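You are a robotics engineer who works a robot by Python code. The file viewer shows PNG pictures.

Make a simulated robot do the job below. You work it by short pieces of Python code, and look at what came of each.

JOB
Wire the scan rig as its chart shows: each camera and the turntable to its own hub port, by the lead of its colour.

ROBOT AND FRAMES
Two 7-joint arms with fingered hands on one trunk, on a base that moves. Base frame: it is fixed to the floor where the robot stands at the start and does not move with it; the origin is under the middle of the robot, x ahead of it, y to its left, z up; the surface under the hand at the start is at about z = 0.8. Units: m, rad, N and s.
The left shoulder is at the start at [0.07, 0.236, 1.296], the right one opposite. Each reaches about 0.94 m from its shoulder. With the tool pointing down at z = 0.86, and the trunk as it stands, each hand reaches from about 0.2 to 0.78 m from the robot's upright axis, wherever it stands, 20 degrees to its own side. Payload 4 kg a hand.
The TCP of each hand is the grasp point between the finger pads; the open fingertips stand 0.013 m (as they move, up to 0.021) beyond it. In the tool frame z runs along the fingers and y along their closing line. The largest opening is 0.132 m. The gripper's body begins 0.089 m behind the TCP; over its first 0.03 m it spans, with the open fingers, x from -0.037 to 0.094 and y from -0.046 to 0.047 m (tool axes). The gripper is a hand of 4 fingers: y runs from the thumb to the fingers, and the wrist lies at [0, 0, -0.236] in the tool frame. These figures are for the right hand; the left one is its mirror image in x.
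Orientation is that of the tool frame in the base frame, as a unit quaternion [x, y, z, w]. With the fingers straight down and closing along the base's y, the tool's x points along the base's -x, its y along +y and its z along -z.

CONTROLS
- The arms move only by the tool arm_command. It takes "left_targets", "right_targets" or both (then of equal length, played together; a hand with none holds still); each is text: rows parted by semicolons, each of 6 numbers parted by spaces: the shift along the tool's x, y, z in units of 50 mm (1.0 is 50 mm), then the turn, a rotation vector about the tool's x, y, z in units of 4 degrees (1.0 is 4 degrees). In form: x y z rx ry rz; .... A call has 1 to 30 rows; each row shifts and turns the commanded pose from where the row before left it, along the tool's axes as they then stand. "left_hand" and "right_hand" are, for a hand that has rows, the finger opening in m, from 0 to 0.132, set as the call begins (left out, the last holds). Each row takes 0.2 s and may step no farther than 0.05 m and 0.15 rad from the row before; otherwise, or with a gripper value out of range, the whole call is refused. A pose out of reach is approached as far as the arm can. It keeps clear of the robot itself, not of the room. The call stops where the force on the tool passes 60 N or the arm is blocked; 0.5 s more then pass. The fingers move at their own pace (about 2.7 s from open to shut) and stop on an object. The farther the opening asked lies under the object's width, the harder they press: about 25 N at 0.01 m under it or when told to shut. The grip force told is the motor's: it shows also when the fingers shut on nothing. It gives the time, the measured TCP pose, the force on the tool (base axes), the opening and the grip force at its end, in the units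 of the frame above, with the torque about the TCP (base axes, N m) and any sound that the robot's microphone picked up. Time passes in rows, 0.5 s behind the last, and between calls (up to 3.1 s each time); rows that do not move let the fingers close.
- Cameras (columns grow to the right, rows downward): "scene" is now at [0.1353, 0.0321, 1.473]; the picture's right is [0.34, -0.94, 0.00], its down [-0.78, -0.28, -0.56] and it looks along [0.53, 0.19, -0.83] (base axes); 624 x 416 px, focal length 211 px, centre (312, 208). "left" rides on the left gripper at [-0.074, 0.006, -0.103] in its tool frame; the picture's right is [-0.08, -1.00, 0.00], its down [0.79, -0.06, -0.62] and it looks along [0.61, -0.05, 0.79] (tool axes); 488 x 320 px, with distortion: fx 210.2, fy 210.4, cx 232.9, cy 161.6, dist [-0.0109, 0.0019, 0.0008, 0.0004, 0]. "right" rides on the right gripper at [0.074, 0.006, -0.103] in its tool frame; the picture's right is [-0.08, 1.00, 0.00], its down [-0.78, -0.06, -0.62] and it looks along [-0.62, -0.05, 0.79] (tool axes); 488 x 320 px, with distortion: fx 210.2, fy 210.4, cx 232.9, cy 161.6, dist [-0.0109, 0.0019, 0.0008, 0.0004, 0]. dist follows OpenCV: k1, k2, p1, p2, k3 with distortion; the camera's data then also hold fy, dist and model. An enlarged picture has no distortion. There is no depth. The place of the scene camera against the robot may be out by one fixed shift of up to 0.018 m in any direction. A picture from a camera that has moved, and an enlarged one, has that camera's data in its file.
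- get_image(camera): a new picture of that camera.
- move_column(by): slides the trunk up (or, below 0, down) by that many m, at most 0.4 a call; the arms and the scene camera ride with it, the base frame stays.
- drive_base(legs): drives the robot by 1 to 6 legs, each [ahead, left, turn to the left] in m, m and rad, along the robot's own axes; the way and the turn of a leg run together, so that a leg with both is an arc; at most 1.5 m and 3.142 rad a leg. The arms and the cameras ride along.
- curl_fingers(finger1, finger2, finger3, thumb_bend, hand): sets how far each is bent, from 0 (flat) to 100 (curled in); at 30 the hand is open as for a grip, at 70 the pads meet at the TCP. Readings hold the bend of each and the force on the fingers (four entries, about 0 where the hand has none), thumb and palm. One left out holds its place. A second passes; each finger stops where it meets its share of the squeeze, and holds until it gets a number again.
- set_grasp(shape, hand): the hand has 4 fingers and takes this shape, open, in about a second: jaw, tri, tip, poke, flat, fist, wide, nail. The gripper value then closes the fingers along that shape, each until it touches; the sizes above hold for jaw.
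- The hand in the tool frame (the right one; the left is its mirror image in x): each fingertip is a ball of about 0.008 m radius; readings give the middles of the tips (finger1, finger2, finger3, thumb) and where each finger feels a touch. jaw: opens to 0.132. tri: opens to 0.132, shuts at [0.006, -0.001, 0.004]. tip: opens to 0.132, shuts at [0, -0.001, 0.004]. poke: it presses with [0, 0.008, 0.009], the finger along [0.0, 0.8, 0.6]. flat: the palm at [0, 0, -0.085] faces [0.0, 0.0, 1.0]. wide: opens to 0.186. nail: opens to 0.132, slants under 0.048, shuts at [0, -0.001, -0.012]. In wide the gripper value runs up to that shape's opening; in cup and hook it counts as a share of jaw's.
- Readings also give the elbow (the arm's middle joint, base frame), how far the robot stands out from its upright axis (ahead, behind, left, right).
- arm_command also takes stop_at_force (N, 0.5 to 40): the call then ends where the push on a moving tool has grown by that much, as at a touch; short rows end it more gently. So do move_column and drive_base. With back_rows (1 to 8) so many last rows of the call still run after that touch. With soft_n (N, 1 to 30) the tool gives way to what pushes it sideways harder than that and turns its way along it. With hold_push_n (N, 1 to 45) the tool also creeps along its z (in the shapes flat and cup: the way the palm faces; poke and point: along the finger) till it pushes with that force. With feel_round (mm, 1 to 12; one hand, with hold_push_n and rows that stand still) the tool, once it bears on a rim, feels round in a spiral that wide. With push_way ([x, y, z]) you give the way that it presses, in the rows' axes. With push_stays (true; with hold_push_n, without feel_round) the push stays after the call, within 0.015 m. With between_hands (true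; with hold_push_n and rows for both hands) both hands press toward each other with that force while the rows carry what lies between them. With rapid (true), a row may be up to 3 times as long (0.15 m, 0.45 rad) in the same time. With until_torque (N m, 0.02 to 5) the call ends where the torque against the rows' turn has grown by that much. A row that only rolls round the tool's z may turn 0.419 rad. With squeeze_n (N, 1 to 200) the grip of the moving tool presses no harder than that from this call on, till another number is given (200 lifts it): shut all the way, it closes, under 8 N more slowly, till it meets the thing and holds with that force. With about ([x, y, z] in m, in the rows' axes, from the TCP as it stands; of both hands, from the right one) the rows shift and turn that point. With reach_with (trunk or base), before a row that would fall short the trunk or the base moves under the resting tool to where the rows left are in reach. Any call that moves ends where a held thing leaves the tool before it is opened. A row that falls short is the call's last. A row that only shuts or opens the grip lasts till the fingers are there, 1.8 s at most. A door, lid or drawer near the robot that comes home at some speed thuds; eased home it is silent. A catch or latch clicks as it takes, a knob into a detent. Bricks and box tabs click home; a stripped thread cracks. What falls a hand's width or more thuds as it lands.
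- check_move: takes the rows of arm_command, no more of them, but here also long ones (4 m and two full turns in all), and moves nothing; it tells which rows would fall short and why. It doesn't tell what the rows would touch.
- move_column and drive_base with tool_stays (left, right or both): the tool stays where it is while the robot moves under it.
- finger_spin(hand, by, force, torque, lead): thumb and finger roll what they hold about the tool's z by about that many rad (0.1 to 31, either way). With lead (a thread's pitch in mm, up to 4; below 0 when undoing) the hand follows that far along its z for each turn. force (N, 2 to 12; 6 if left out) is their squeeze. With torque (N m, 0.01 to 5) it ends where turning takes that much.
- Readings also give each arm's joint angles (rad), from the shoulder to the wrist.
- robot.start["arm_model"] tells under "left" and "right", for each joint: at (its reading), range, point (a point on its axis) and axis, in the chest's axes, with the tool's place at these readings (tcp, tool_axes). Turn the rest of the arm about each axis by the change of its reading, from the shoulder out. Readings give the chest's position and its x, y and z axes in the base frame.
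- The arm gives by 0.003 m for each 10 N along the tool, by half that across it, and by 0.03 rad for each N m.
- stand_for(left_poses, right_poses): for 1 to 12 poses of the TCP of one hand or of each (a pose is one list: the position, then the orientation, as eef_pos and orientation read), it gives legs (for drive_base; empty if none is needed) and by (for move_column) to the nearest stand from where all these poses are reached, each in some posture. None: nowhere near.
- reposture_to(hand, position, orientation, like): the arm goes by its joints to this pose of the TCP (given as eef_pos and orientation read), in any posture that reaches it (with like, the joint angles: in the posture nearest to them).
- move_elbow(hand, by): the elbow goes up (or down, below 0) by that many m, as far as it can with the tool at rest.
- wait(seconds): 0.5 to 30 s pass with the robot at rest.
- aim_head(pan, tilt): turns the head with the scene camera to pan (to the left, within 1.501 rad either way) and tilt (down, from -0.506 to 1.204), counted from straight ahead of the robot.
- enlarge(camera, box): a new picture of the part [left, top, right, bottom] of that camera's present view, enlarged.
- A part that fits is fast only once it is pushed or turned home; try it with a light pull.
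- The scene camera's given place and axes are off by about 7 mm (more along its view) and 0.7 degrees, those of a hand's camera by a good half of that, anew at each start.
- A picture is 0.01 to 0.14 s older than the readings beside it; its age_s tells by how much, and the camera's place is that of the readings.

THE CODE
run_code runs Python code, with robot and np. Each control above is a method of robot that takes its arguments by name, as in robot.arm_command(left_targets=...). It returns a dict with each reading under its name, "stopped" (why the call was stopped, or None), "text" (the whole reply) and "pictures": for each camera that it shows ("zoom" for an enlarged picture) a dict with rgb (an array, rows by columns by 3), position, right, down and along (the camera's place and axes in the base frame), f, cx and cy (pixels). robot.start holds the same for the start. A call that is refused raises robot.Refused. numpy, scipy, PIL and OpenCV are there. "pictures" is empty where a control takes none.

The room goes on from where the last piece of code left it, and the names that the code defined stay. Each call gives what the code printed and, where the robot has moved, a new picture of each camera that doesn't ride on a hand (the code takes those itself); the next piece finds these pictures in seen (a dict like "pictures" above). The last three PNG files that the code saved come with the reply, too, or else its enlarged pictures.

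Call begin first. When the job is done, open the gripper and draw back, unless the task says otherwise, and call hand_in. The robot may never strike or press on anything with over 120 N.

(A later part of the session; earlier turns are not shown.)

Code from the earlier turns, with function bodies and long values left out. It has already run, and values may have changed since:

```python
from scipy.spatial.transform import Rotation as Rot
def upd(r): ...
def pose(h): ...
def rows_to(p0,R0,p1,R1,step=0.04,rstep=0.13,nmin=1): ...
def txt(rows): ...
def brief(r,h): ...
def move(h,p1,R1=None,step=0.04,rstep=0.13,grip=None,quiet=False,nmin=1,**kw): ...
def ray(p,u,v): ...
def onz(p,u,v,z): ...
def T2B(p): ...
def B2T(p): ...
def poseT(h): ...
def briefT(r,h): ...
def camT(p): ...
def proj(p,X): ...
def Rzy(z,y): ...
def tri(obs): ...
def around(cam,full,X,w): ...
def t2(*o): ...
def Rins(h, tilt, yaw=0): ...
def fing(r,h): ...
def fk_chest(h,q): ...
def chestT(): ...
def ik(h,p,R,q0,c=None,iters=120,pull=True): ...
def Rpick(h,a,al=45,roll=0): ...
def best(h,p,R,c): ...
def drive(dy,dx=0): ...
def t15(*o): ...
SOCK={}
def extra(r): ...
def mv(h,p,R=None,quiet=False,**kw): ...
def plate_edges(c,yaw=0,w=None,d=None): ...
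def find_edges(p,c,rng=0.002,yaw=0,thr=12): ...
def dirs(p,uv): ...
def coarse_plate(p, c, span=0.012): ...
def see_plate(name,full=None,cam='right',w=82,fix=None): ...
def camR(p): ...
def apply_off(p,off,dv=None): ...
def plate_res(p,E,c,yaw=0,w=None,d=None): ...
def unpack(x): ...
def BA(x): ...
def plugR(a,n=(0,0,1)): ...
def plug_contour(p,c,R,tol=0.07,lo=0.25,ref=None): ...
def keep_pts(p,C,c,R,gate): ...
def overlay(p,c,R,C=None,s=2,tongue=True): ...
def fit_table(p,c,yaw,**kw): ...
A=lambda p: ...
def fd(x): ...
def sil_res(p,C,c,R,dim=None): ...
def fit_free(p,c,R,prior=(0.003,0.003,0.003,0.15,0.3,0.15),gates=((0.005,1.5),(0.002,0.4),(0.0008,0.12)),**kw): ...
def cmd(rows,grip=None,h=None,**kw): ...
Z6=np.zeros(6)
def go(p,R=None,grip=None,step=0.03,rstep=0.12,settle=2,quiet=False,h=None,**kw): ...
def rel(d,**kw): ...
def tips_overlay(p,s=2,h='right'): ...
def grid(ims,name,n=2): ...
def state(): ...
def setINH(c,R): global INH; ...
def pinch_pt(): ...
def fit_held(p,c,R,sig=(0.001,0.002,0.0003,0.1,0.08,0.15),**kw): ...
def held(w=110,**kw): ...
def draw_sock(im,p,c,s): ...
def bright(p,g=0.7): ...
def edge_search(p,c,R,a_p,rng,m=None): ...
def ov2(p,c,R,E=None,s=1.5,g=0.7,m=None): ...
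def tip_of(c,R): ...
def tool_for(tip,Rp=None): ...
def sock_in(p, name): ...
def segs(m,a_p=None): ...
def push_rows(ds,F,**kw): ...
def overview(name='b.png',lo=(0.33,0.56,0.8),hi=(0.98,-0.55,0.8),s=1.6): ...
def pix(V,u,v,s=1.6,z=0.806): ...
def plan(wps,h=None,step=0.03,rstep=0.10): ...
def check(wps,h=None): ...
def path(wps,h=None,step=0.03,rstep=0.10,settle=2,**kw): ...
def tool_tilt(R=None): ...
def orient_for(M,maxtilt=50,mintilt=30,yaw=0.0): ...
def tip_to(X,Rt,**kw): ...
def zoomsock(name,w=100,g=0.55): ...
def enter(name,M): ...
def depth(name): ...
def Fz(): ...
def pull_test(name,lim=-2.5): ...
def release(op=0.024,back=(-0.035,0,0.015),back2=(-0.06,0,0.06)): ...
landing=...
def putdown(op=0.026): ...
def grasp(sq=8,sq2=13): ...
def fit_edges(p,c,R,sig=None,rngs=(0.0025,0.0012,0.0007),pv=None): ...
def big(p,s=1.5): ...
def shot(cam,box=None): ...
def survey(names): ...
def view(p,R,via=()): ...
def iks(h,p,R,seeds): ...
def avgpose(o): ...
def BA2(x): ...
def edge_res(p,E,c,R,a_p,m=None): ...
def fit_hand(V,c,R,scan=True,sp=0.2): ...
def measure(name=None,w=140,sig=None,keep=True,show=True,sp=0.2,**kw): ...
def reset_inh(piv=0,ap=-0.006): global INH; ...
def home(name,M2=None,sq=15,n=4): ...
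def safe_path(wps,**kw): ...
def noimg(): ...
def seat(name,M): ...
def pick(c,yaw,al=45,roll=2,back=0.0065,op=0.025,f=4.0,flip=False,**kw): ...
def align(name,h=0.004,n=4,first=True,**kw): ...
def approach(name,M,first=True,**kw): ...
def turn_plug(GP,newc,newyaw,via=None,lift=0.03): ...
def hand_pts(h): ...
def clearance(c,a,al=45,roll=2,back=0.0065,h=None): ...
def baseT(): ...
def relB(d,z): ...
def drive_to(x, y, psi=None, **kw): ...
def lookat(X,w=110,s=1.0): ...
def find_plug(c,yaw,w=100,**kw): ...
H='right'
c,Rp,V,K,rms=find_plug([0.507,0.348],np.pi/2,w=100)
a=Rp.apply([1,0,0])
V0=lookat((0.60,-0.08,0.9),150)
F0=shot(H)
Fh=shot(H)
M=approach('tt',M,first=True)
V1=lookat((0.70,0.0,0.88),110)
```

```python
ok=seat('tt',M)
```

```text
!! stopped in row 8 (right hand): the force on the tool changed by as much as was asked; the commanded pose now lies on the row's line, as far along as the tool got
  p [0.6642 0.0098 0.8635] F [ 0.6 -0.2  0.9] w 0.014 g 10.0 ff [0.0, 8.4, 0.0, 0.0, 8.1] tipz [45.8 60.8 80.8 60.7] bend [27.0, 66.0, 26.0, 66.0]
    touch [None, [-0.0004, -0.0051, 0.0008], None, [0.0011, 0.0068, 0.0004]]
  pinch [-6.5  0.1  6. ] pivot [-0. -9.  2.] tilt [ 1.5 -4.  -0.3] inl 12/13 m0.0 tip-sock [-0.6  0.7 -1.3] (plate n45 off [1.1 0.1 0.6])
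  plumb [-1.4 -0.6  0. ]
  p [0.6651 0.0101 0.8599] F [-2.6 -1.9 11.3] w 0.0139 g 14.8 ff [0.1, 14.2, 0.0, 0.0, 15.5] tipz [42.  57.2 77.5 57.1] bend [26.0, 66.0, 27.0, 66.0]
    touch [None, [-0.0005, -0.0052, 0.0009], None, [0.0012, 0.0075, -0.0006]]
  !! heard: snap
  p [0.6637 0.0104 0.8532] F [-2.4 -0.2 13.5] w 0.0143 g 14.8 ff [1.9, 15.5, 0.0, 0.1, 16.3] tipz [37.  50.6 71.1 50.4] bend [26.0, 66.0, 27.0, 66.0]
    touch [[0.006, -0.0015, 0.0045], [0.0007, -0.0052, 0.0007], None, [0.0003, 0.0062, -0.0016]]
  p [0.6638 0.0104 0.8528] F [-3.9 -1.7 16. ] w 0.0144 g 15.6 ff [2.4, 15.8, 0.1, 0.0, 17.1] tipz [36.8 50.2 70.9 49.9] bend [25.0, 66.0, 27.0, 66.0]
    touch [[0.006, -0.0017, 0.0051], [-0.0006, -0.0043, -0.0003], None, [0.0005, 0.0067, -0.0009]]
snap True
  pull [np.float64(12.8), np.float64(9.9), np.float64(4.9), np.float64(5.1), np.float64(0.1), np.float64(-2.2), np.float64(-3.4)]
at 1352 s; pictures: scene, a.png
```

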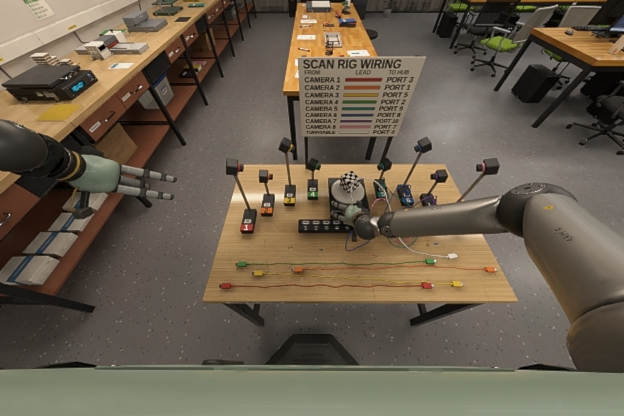

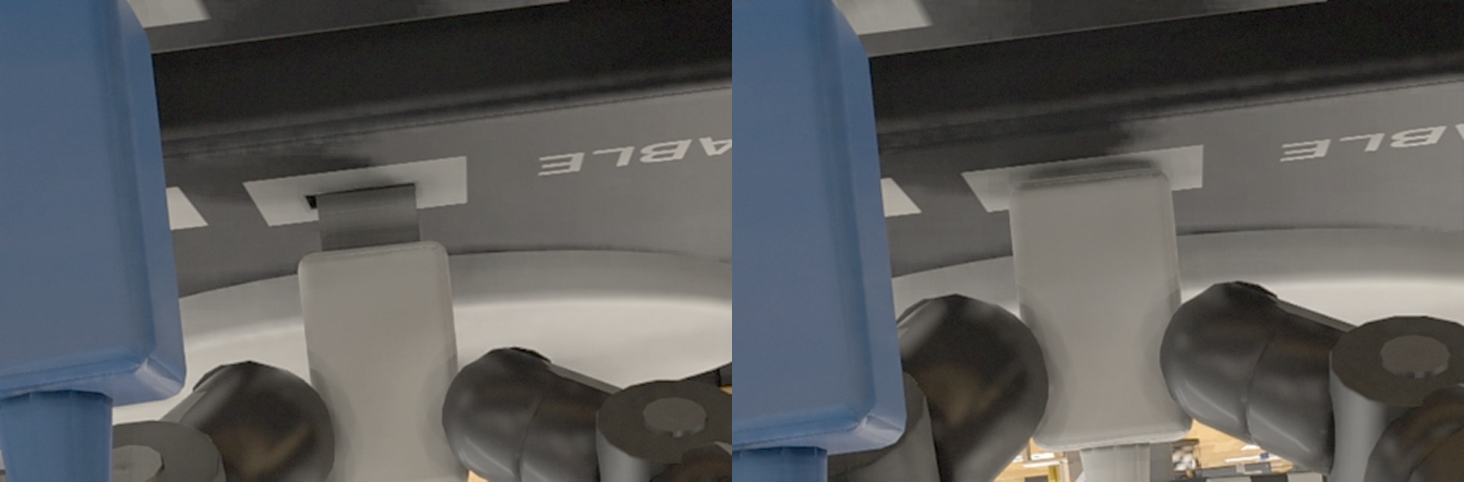

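```python
release(op=0.023,back=(-0.018,0,0.03),back2=(-0.04,0,0.10))
safe_path([((0.50,-0.12,1.08),Rins(H,35))])
OV=overview()
```

```text
p [0.6651 0.0097 0.8554] F [0.1 0.1 0.2] w 0.0241 g 0.1 ff [0.1, 0.0, 0.1, 0.0, 0.0] tipz [45.8 52.2 83.6 52.1] bend [4.0, 63.0, 1.0, 63.0]
  p [0.6463 0.0095 0.8854] F [-0.3 -0.3 -0.6] w 0.0241 g 0.1 ff [0.0, 0.0, 0.0, 0.1, 0.0] tipz [ 77.   82.3 113.8  82.1] bend [2.0, 63.0, 1.0, 63.0]
  p [0.6067 0.0094 0.9862] F [-0.   0.2  0.1] w 0.0241 g 0.0 ff [0.1, 0.0, 0.0, 0.0, 0.1] tipz [177.8 183.1 214.6 182.9] bend [2.0, 63.0, 1.0, 63.0]
t 1360.1 right T [ 0.4994 -0.1199  1.0805] y [-0.002  1.     0.004] z [ 0.57   0.005 -0.821] F [-1.2  0.1 -1. ] w 0.0241 g 0.1 stop None
   q [1.532, 1.276, -1.707, 2.388, -1.121, -0.663, 0.969] elbow [ 0.21 -0.39  1.38]
at 1360 s; pictures: scene, b.png
```

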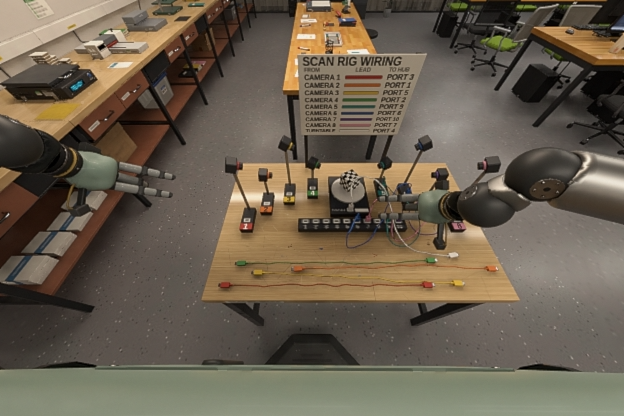

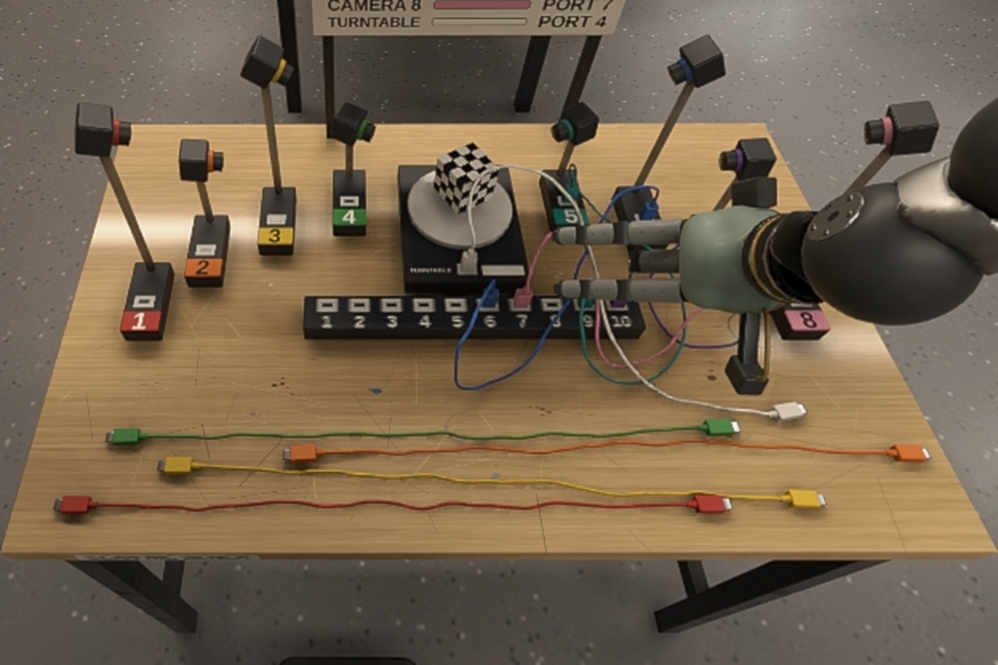

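```python
print(pix(OV,803,498),pix(OV,789,411))
safe_path([((0.42,-0.25,1.02),Rpick(H,[0,-1,0],15,0)),((0.375,-0.315,0.90),Rpick(H,[0,-1,0],53,0.5))])
Fh=shot(H); c,Rp,V,K,rms=find_plug([0.372,-0.338],-np.pi/2,w=100); a=Rp.apply([1,0,0]); print(c,np.rad2deg(np.arctan2(a[1],a[0])),rms,len(K))
grid([ov2(V,c,Rp,K),landing(Fh,c,Rp,al=53,roll=0.5)],'a.png',1)
```

```text
[ 0.3687 -0.3453  0.806 ] [ 0.4735 -0.3702  0.806 ]
right hand would fall short: row 7 (row 7: joint 3, 5 at its end (1 is at the shoulder); short by 0.014 m and 0.07 rad; another posture of the arm reaches the last pose; with reach_with the robot looks for a place from which the rows are in reach)
right fingertips at the last pose, as now bent (base frame): [[0.351, -0.237, 0.92
Traceback (most recent call last):
  File "code151", line 2, in <module>
    safe_path([((0.42,-0.25,1.02),Rpick(H,[0,-1,0],15,0)),((0.375,-0.315,0.90),Rpick(H,[0,-1,0],53,0.5))])
    ~~~~~~~~~^^^^^^^^^^^^^^^^^^^^^^^^^^^^^^^^^^^^^^^^^^^^^^^^^^^^^^^^^^^^^^^^^^^^^^^^^^^^^^^^^^^^^^^^^^^^^
  File "code78", line 6, in safe_path
    if 'fall short' in r['text']: print(r['text'][:330]); raise RuntimeError('out of reach')
                                                          ^^^^^^^^^^^^^^^^^^^^^^^^^^^^^^^^^^
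RuntimeError: out of reach
at 1360 s; pictures: scene
```

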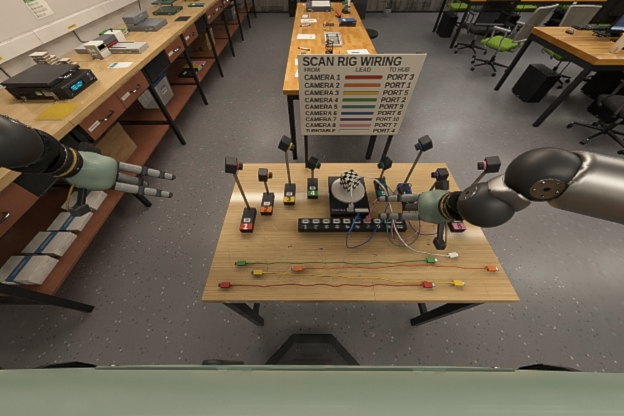

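```python
drive_to(0.01,0.27,psi=0.0)
safe_path([((0.42,-0.25,1.02),Rpick(H,[0,-1,0],15,0)),((0.375,-0.315,0.90),Rpick(H,[0,-1,0],53,0.5))])
Fh=shot(H); c,Rp,V,K,rms=find_plug([0.372,-0.340],-np.pi/2,w=100); a=Rp.apply([1,0,0]); print(c,np.rad2deg(np.arctan2(a[1],a[0])),rms,len(K))
grid([ov2(V,c,Rp,K),landing(Fh,c,Rp,al=53,roll=0.5)],'a.png',1)
```

```text
base (array([0.0126, 0.2697]), -0.0020000000000000018) None [0.531, 0.288, 0.653, 0.625]
t 1368.1 right T [ 0.3761 -0.3143  0.8993] y [-1.     0.007  0.008] z [-0.01  -0.799 -0.601] F [0.4 0.5 0.2] w 0.0237 g 0.1 stop None
   q [1.388, 0.859, -2.396, 1.665, -1.473, -0.749, -0.384] elbow [ 0.32 -0.21  1.32]
[ 0.3738 -0.3358  0.806 ] -92.28715434389753 0.0507358388398358 25
at 1368 s; pictures: scene, a.png
```

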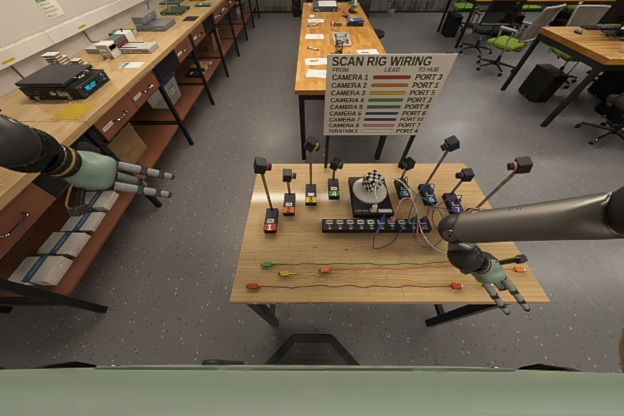

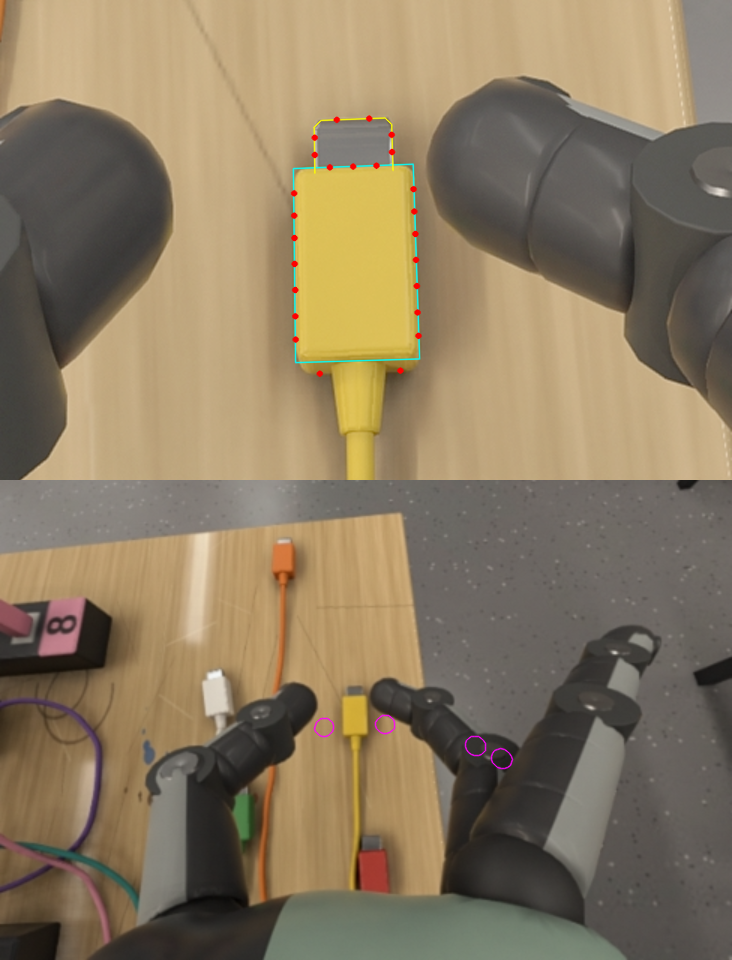

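```python
GP=pick(c,np.deg2rad(-92.3),al=51,roll=0.5)
M=grasp(); grid([M['im']],'a.png',1)
```

```text
plug [ 0.3738 -0.3358  0.806 ] yaw -92.3
  !! stopped in row 9 (right hand): the force on the tool changed by as much as was asked; the commanded pose now lies on the row's line, as far along as the tool got
  p [ 0.3742 -0.3261  0.8133] F [ 0.1 -0.4  3.6] w 0.0244 g 0.0 ff [0.0, 0.0, 0.1, 0.0, 3.2] tipz [38.4  9.2  2.8 10.8] bend [2.0, 63.0, 1.0, 63.0]
    touch [None, None, None, [-0.0066, -0.0027, 0.0115]]
  pinch before closing [-7.   1.3  4.2] rms 0.06
  p [ 0.3738 -0.3263  0.8132] F [ 0.2 -0.9  2.8] w 0.0152 g 4.3 ff [0.0, 5.8, 0.0, 0.1, 7.7] tipz [28.6 10.1 -5.6 10.1] bend [24.0, 66.0, 24.0, 65.0]
    touch [None, [0.0, -0.0054, 0.0001], None, [-0.0005, 0.0043, 0.0028]]
  p [ 0.3743 -0.3259  0.8347] F [-0.3 -1.2 -0.9] w 0.0148 g 5.5 ff [0.0, 5.0, 0.0, 0.1, 4.9] tipz [51.6 31.6 15.7 33.2] bend [26.0, 66.0, 25.0, 66.0]
    touch [None, [-0.0006, -0.0059, 0.0002], None, [-0.0014, 0.0082, 0.0015]]
  pinch [-7.9 -0.6  6.1] pivot [0. 0. 1.] tilt [-68.7 -69.5  68. ] inl 19/19 m5.4
  rel. table [-0.1  0.5  1.1]
at 1380 s; pictures: scene, a.png
```

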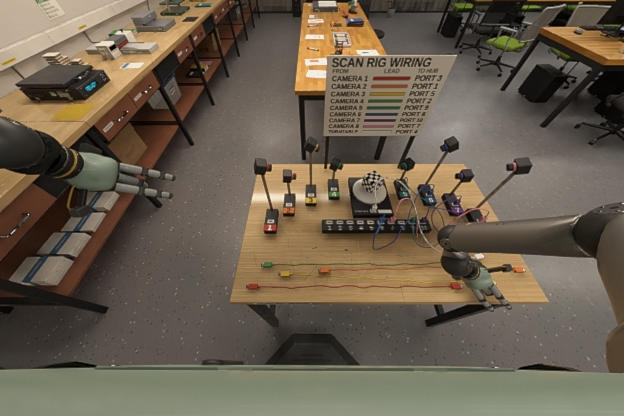

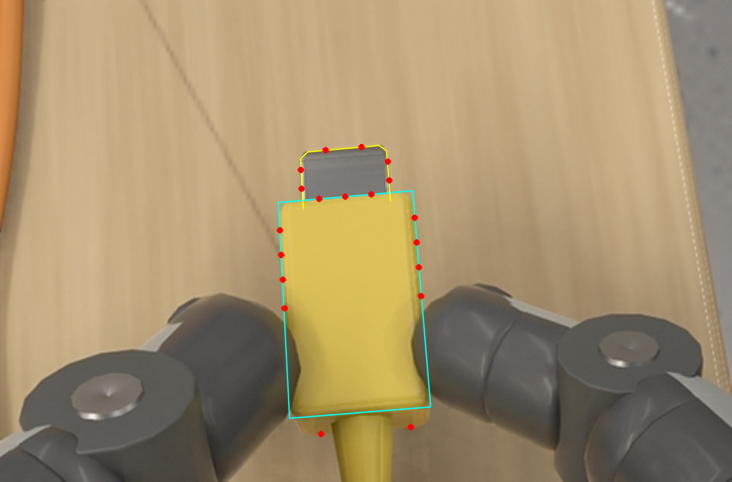

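```python
safe_path([((0.378,-0.31,0.90),Rpick(H,[0,-1,0],45,0)),((0.42,-0.20,1.02),Rpick(H,[-0.3,-0.95,0],12,0)),((0.47,-0.08,1.06),Rins(H,20)),((0.55,0.01,1.0),Rins(H,42))],step=0.015,rstep=0.08); state()
V0=lookat((0.53,0.08,0.88),150); Fh=shot(H); grid([big(V0,1.2),big(Fh,1.56)],'a.png',1)
```

```text
t 1390.6 right T [0.5488 0.0101 0.9999] y [0.004 1.    0.   ] z [ 0.67  -0.002 -0.742] F [0.7 0.2 0.6] w 0.0148 g 6.0 stop None
   q [1.501, 1.094, -2.084, 2.194, -0.492, -0.92, 0.642] elbow [ 0.26 -0.26  1.36]
  p [0.5488 0.0101 0.9999] F [0.7 0.2 0.6] w 0.0148 g 6.0 ff [0.0, 5.7, 0.0, 0.0, 5.7] tipz [181.7 195.5 212.3 196.9] bend [26.0, 66.0, 25.0, 66.0]
    touch [None, [0.0003, -0.0054, -0.0007], None, [-0.0005, 0.0085, 0.001]]
at 1391 s; pictures: scene, a.png
```

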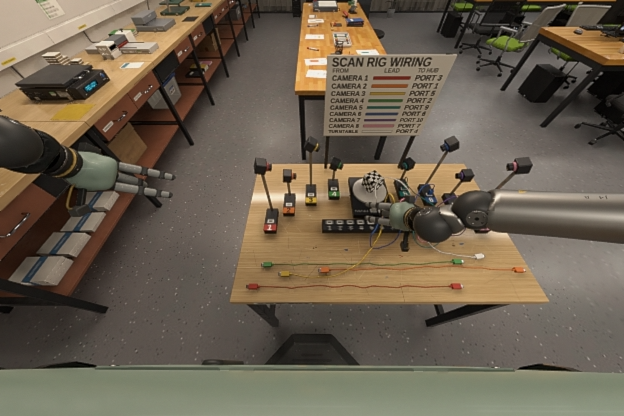

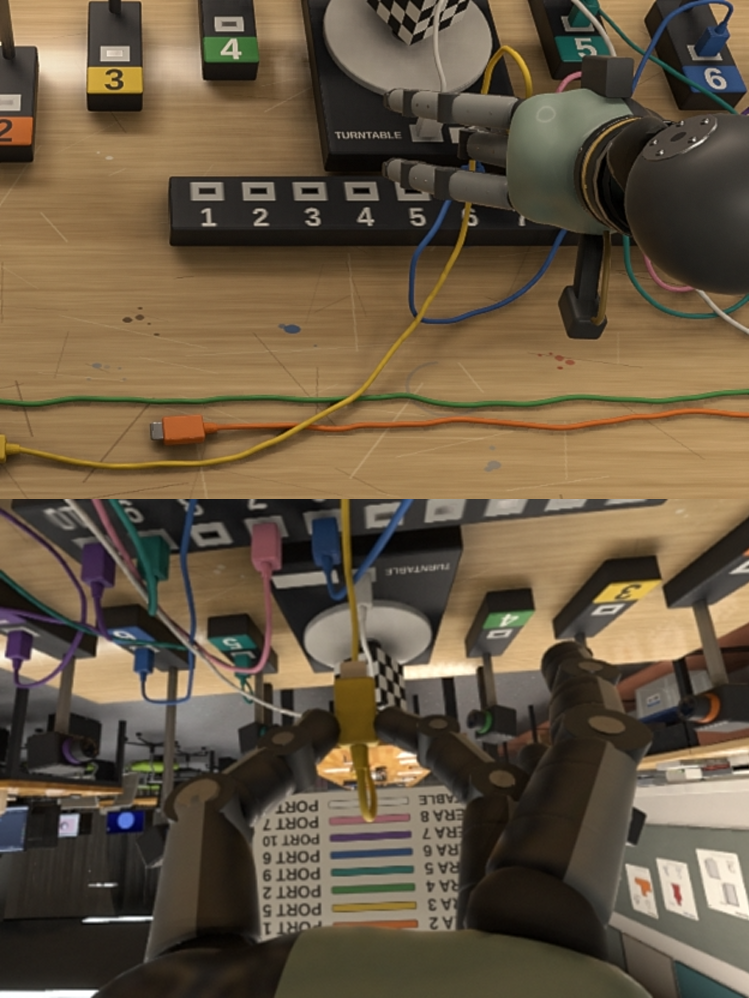

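```python
safe_path([((0.585,-0.015,0.965),Rins(H,42)),((0.60,0.015,0.925),Rins(H,42)),((0.603,0.03,0.905),Rins(H,42))],step=0.01,stop_at_force=4); state()
M=measure('p5',sp=0.1); V1=lookat((0.60,0.06,0.86),120)
grid([M['im'],big(M['full']),big(V1,1.2)],'a.png',2)
```

```text
t 1396.5 right T [0.6041 0.0295 0.9046] y [-0.003  1.    -0.005] z [ 0.67  -0.001 -0.742] F [-0.7 -0.1  0.4] w 0.0148 g 5.1 stop None
   q [1.332, 0.862, -2.122, 1.85, -0.22, -0.841, 0.513] elbow [ 0.32 -0.21  1.32]
  p [0.6041 0.0295 0.9046] F [-0.7 -0.1  0.4] w 0.0148 g 5.1 ff [0.0, 5.7, 0.0, 0.0, 5.8] tipz [ 86.  100.2 116.6 101.7] bend [26.0, 66.0, 25.0, 66.0]
    touch [None, [0.0006, -0.0056, -0.0007], None, [-0.0008, 0.0082, 0.0015]]
  pinch [-7.5 -0.9  6.6] pivot [-1. -6.  1.] tilt [-0.4 -2.8  1. ] inl 17/19 m0.8 tip-sock [-0.8 -2.  39. ] (plate n0 off [0. 0. 0.])
at 1397 s; pictures: scene, a.png
```

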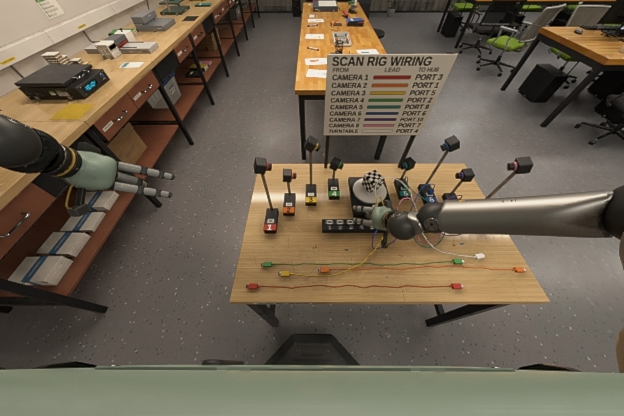

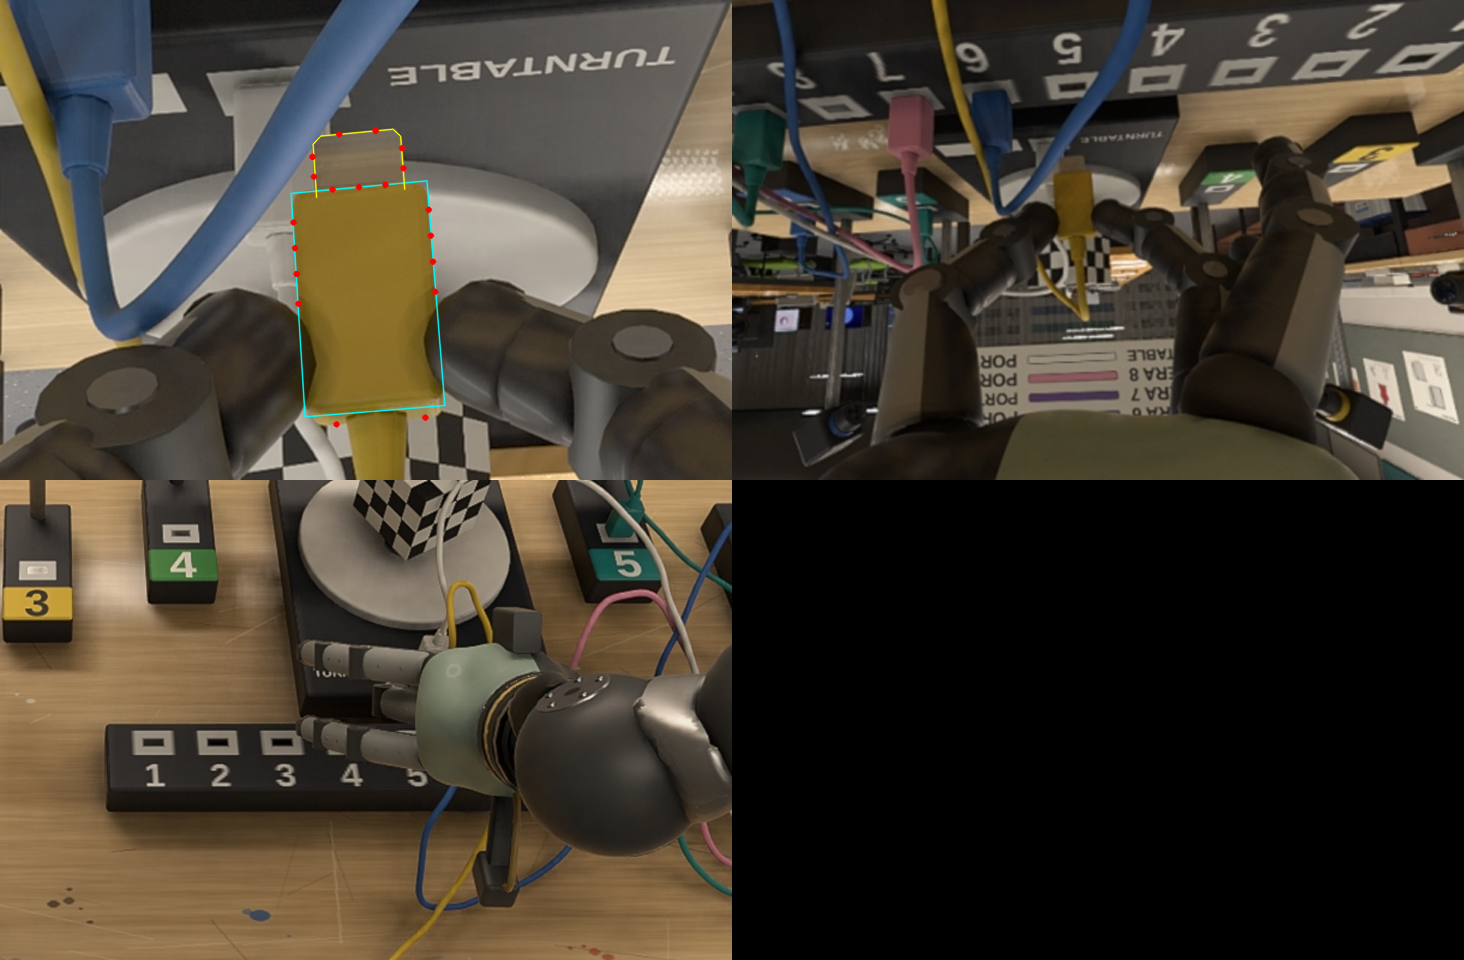

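```python
M=approach('p5',M,first=True)
grid([M['im'],big(M['full'])],'a.png',2)
```

```text
p [0.6025 0.0306 0.8773] F [0.9 1.2 0. ] w 0.0151 g 5.6 ff [0.0, 5.2, 0.0, 0.0, 5.1] tipz [59.8 73.  92.  74.9] bend [26.0, 66.0, 25.0, 65.0]
    touch [None, [-0.0002, -0.0058, -0.0003], None, [0.001, 0.0072, 0.0001]]
  pinch [-7.4 -0.6  6.2] pivot [-1. -6.  1.] tilt [-0.4  0.3 -0.1] inl 17/19 m2.8 tip-sock [-1.9 -0.9 12.8] (plate n38 off [ 1.   0.8 -0.6])
  pinch [-7.7 -0.7  6.1] pivot [-1. -4.  1.] tilt [-0.5  1.9  0.5] inl 17/19 m19.7 tip-sock [ 0.2 -0.9  3.6] (plate n52 off [ 0.1  0.5 -0.9])
  pinch [-7.7 -0.7  6.1] pivot [-0. -4.  1.] tilt [ 0.4 -0.3  0.1] inl 17/19 m29.2 tip-sock [ 0.6 -0.   3.7] (plate n52 off [ 1.2  1.1 -0. ])
  tool tilt 42.8
at 1402 s; pictures: scene, a.png
```

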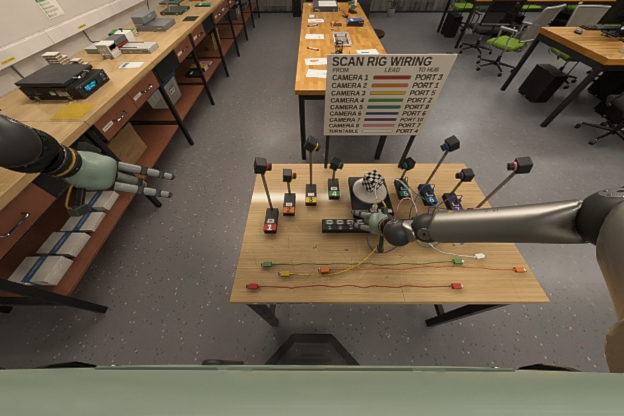

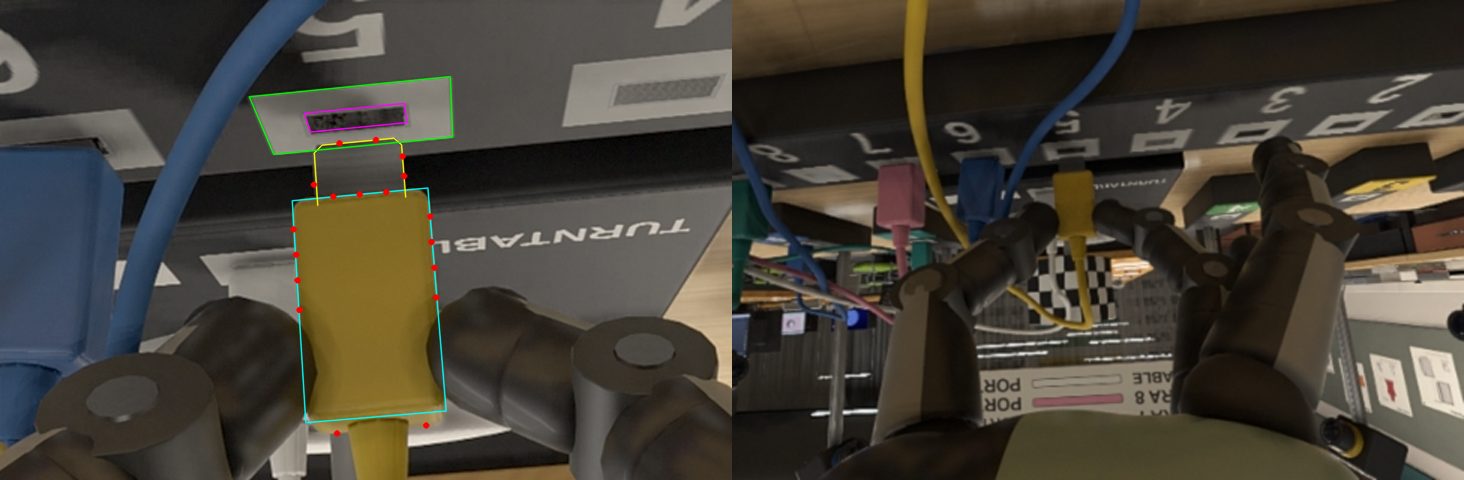

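```python
state(); Fh=shot(H); Va=around(H,Fh,SOCK['p6']+[0,-0.01,0.012],130)
V1=lookat(SOCK['p6']+[0,0,0.01],45)
grid([big(bright(Va,0.6),1.9),big(V1,1.5)],'a.png',1)
```

```text
p [0.6057 0.0321 0.8692] F [-0.8  0.2  0.4] w 0.0151 g 6.2 ff [0.0, 5.1, 0.0, 0.0, 5.1] tipz [51.9 64.8 82.9 66.8] bend [26.0, 66.0, 25.0, 65.0]
    touch [None, [-0.0008, -0.0063, 0.0001], None, [0.0009, 0.0075, 0.0018]]
at 1402 s; pictures: a.png
```

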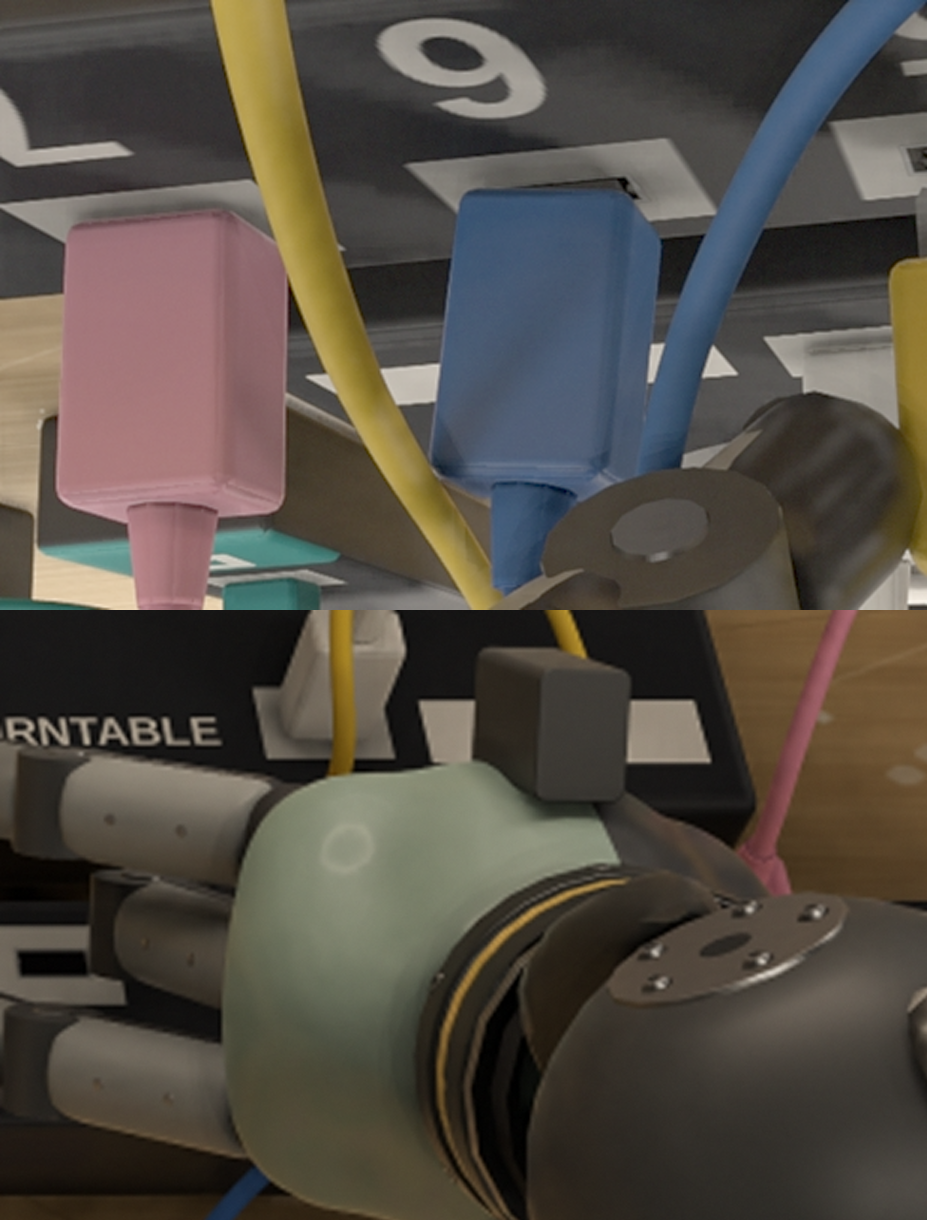

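```python
rel([0,0,0.02],step=0.005,quiet=True,stop_at_force=4); state(); Fh=shot(H); Va=around(H,Fh,SOCK['p6']+[0,-0.01,0.012],130)
grid([big(bright(Va,0.6),1.9),big(Fh,1.9)],'a.png',1)
```

```text
p [0.6052 0.0315 0.887 ] F [ 0.2 -0.5  0.5] w 0.0151 g 5.5 ff [0.1, 5.1, 0.0, 0.0, 5.0] tipz [ 69.7  82.6 100.8  84.6] bend [26.0, 66.0, 25.0, 65.0]
    touch [None, [-0.0013, -0.0058, -0.0003], None, [0.0004, 0.0077, 0.0009]]
at 1403 s; pictures: scene, a.png
```

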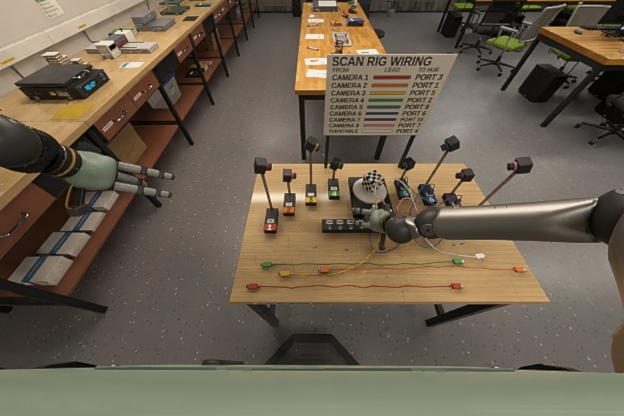

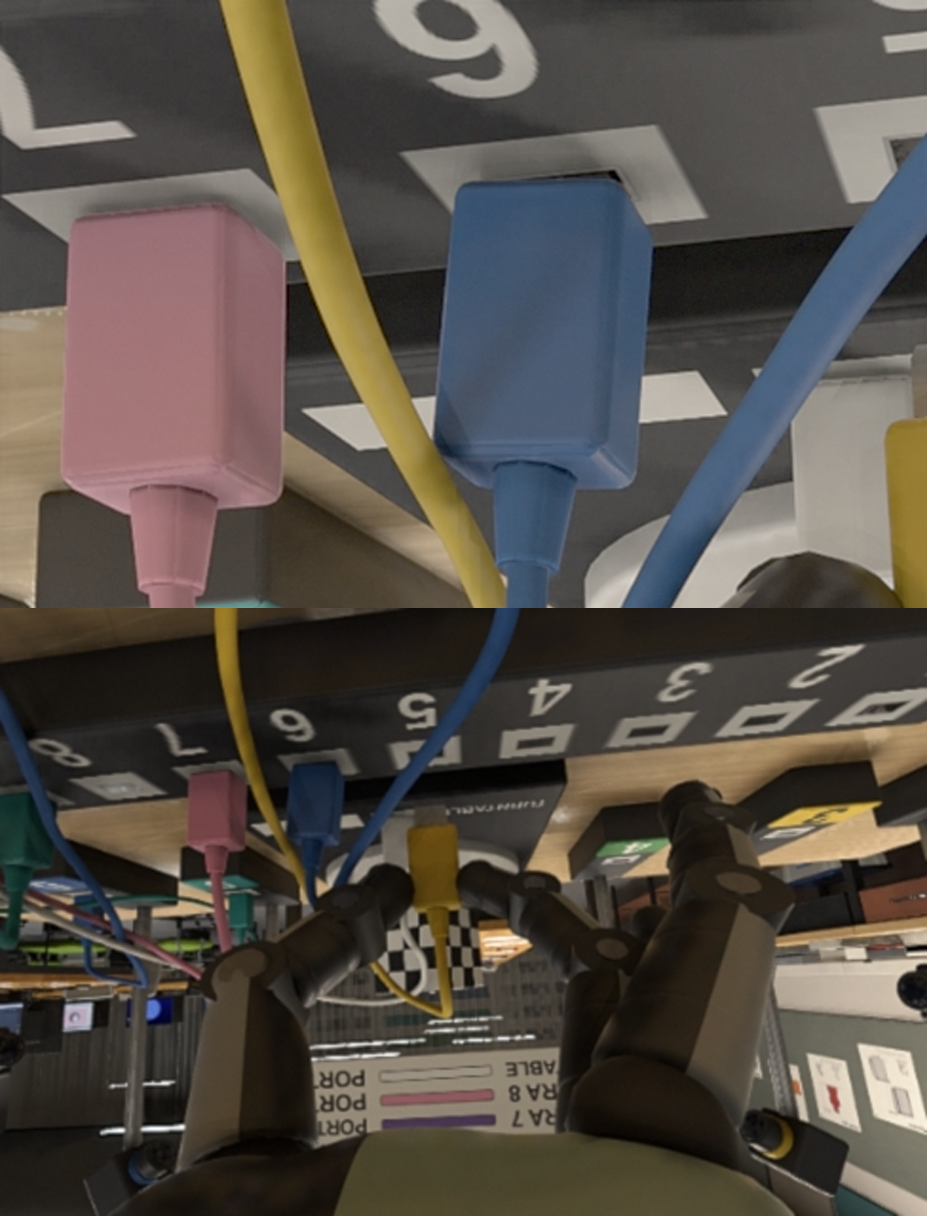

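```python
rel([-0.03,0,0.025],step=0.006,quiet=True,stop_at_force=4); state(); Fh=shot(H); Va=around(H,Fh,SOCK['p6']+[0,-0.01,0.012],110)
grid([big(bright(Va,0.6),1.9),big(Fh,1.9)],'a.png',1)
```

```text
p [0.575  0.0308 0.9127] F [ 0.2  0.4 -0.3] w 0.0151 g 5.8 ff [0.0, 5.1, 0.0, 0.1, 5.1] tipz [ 95.4 108.3 126.4 110.3] bend [26.0, 66.0, 25.0, 65.0]
    touch [None, [-0.0012, -0.0064, 0.0], None, [0.0002, 0.0071, 0.0014]]
at 1405 s; pictures: scene, a.png
```

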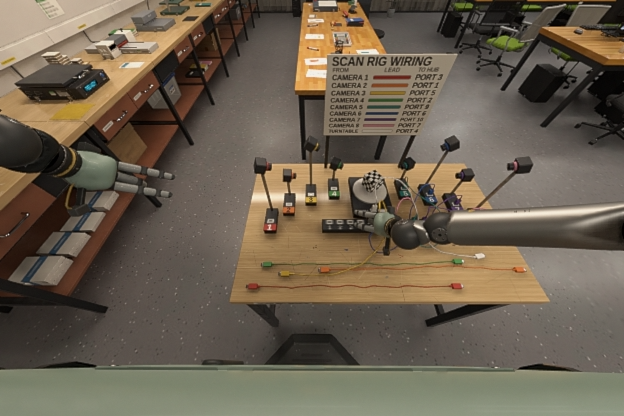

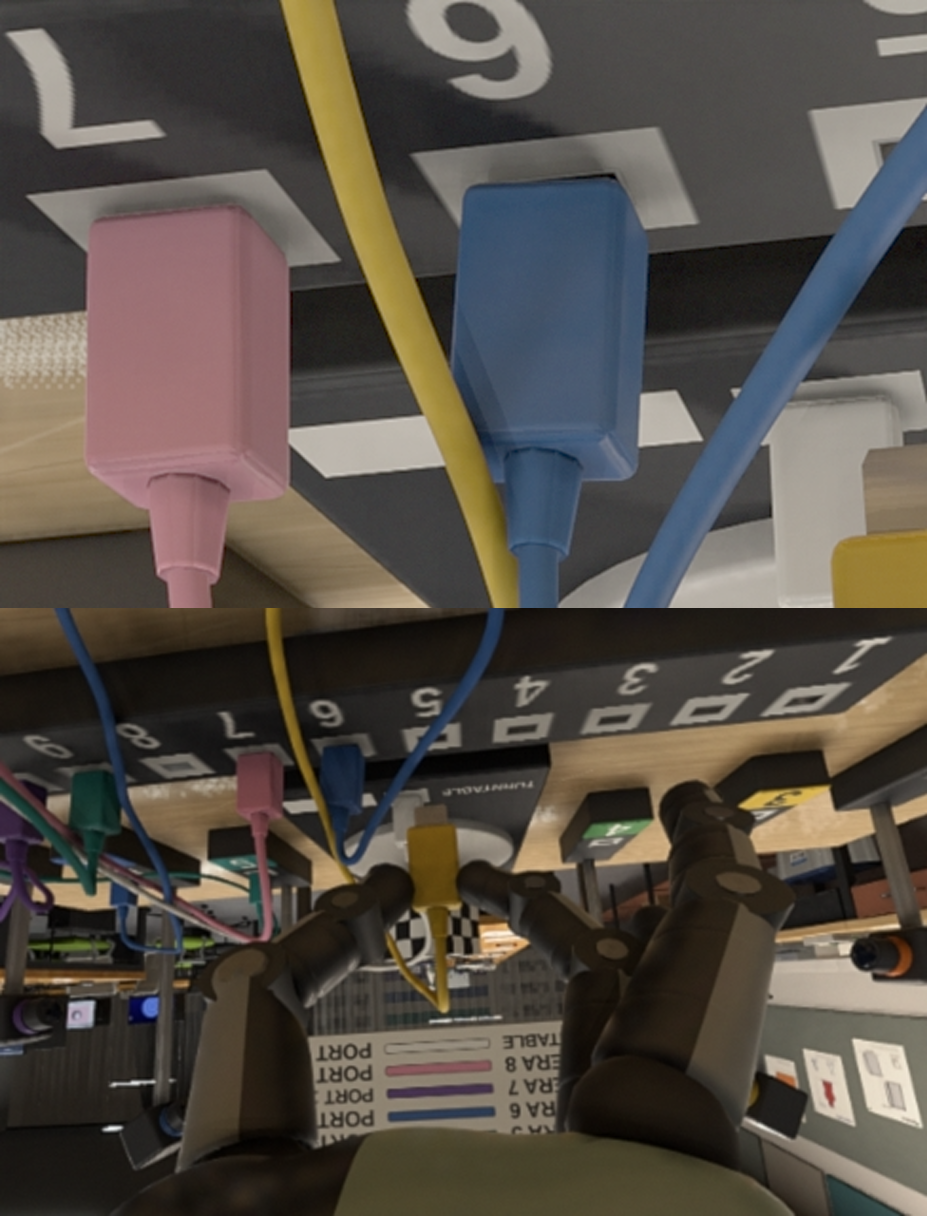

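```python
safe_path([((0.55,0.0,1.02),Rins(H,42)),((0.47,-0.08,1.07),Rins(H,20)),((0.42,-0.20,1.02),Rpick(H,[-0.3,-0.95,0],12,0)),((0.378,-0.31,0.90),Rpick(H,[0,-1,0],47,0.5)),((0.378,-0.325,0.84),Rpick(H,[0,-1,0],49,0.5))],step=0.015,rstep=0.08); state()
M=measure(sp=0.1); print(M['R'].as_matrix().round(2))
putdown(); state(); rel([0,0,0.05],step=0.015,quiet=True)
Fh=shot(H); OV=overview(); grid([big(Fh)],'a.png',1)
```

```text
t 1417.2 right T [ 0.3798 -0.3248  0.8391] y [-1.    -0.002  0.01 ] z [-0.005 -0.747 -0.665] F [-1.1 -0.2  0.4] w 0.0137 g 5.5 stop None
   q [1.223, 0.892, -2.274, 1.492, -1.232, -0.784, -0.654] elbow [ 0.3  -0.23  1.29]
  p [ 0.3798 -0.3248  0.8391] F [-1.1 -0.2  0.4] w 0.0137 g 5.5 ff [0.1, 5.2, 0.1, 0.0, 5.1] tipz [54.9 36.2 20.4 36. ] bend [26.0, 66.0, 26.0, 66.0]
    touch [None, [-0.0007, -0.0061, -0.0001], None, [-0.0009, 0.0067, 0.0003]]
  pinch [-8.  -0.2  6.4] pivot [ 1. -3.  2.] tilt [-70.  -68.1  71.3] inl 19/19 m3.5
[[ 0.03  1.   -0.01]
 [-1.    0.03  0.01]
 [ 0.01  0.01  1.  ]]
  p [ 0.3784 -0.327   0.8306] F [ 0.5 -0.   0. ] w 0.0246 g 0.1 ff [0.0, 0.0, 0.1, 0.1, 0.0] tipz [57.  26.9 22.2 27.1] bend [2.0, 62.0, 0.0, 63.0]
at 1423 s; pictures: scene, b.png, a.png
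```

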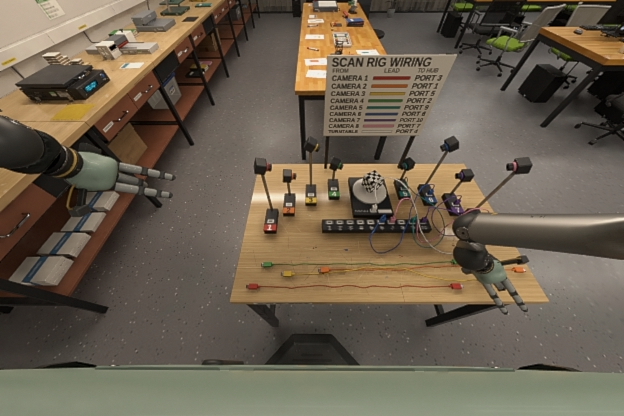

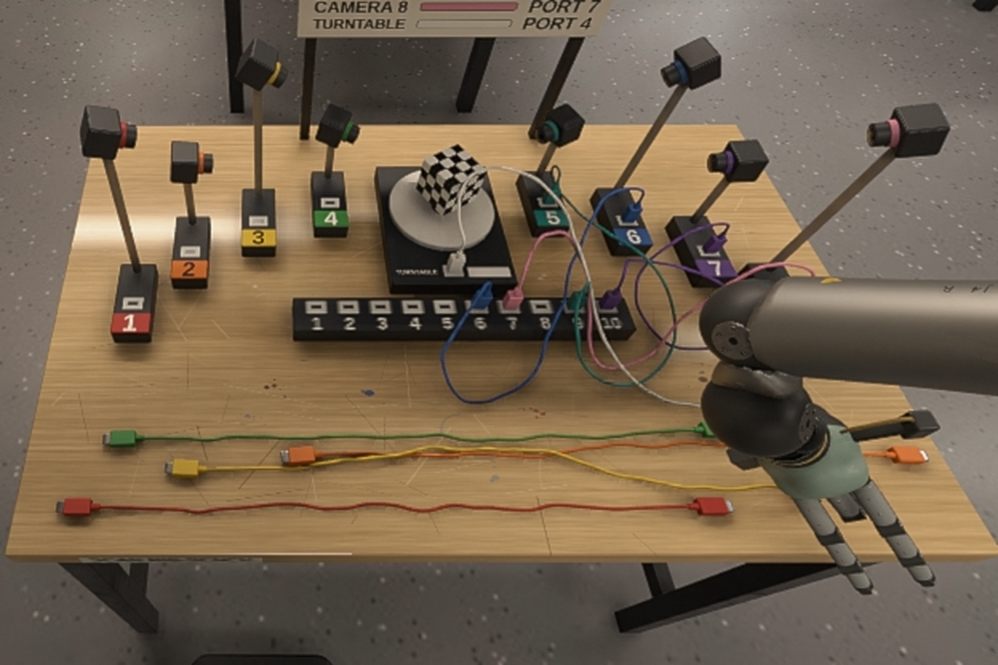

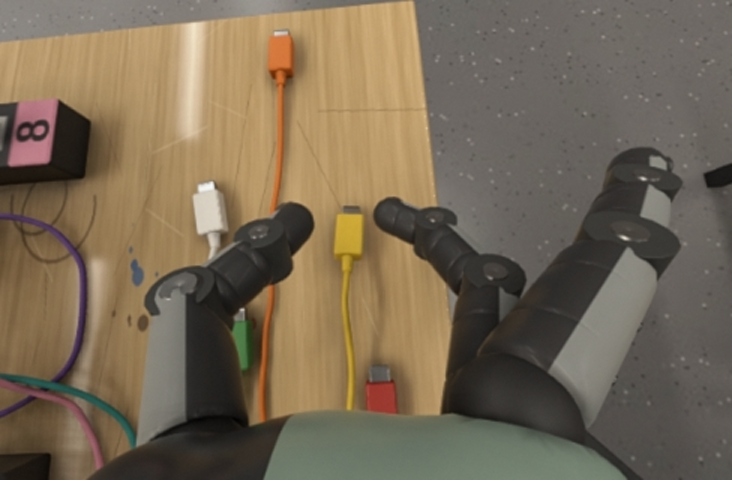

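```python
H='right'; safe_path([((0.42,-0.25,1.05),Rpick(H,[0,-1,0],10,0)),(relB((0.50,-0.46),1.16),Rins(H,25))])
drive_to(0.01,-0.10,psi=0.0)
H='left'
RB=Rot.from_rotvec([0,-np.deg2rad(4),0])*Rpick(H,[0,1,0],0,0); print(RB.as_matrix().round(2))
cmd([Z6]*3,grip=0.021)
safe_path([((0.52,0.15,1.12),Rins(H,10)),((0.59,0.0,1.03),RB),((0.612,-0.011,0.965),RB)],step=0.025)
state(); Fh=shot(H); Va=around(H,Fh,SOCK['p6']+[0,0,0.02],110)
grid([big(Fh,1.7),big(bright(Va,0.7),1.7)],'a.png',1)
```

```text
t 1428.9 right T [ 0.5103 -0.1912  1.1601] y [0.    1.    0.003] z [ 0.424  0.002 -0.906] F [ 0.7  0.  -0.2] w 0.0246 g 0.1 stop None
   q [1.97, 1.543, -1.813, 2.058, -1.318, -0.131, 0.499] elbow [ 0.12 -0.31  1.41]
base (array([ 0.0095, -0.104 ]), 0.009000000000000008) None [0.531, 0.288, 0.653, 0.647]
[[ 0.   -1.    0.07]
 [-1.    0.    0.  ]
 [ 0.   -0.07 -1.  ]]
t 1440.0 left T [ 0.6147 -0.0094  0.9636] y [-0.997 -0.002 -0.071] z [ 0.071  0.006 -0.997] F [-1.1 -0.9 -0.6] w 0.0225 g 0.0 stop None
   q [1.693, 0.204, -2.183, 1.36, -0.991, 0.161, -0.387] elbow [0.43 0.18 1.41]
  p [ 0.6147 -0.0094  0.9636] F [-1.1 -0.9 -0.6] w 0.0225 g 0.0 ff [0.1, 0.1, 0.0, 0.0, 0.1] tipz [166.2 156.8 167.2 161.8] bend [2.0, 64.0, 1.0, 63.0]
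at 1440 s; pictures: scene, a.png
```

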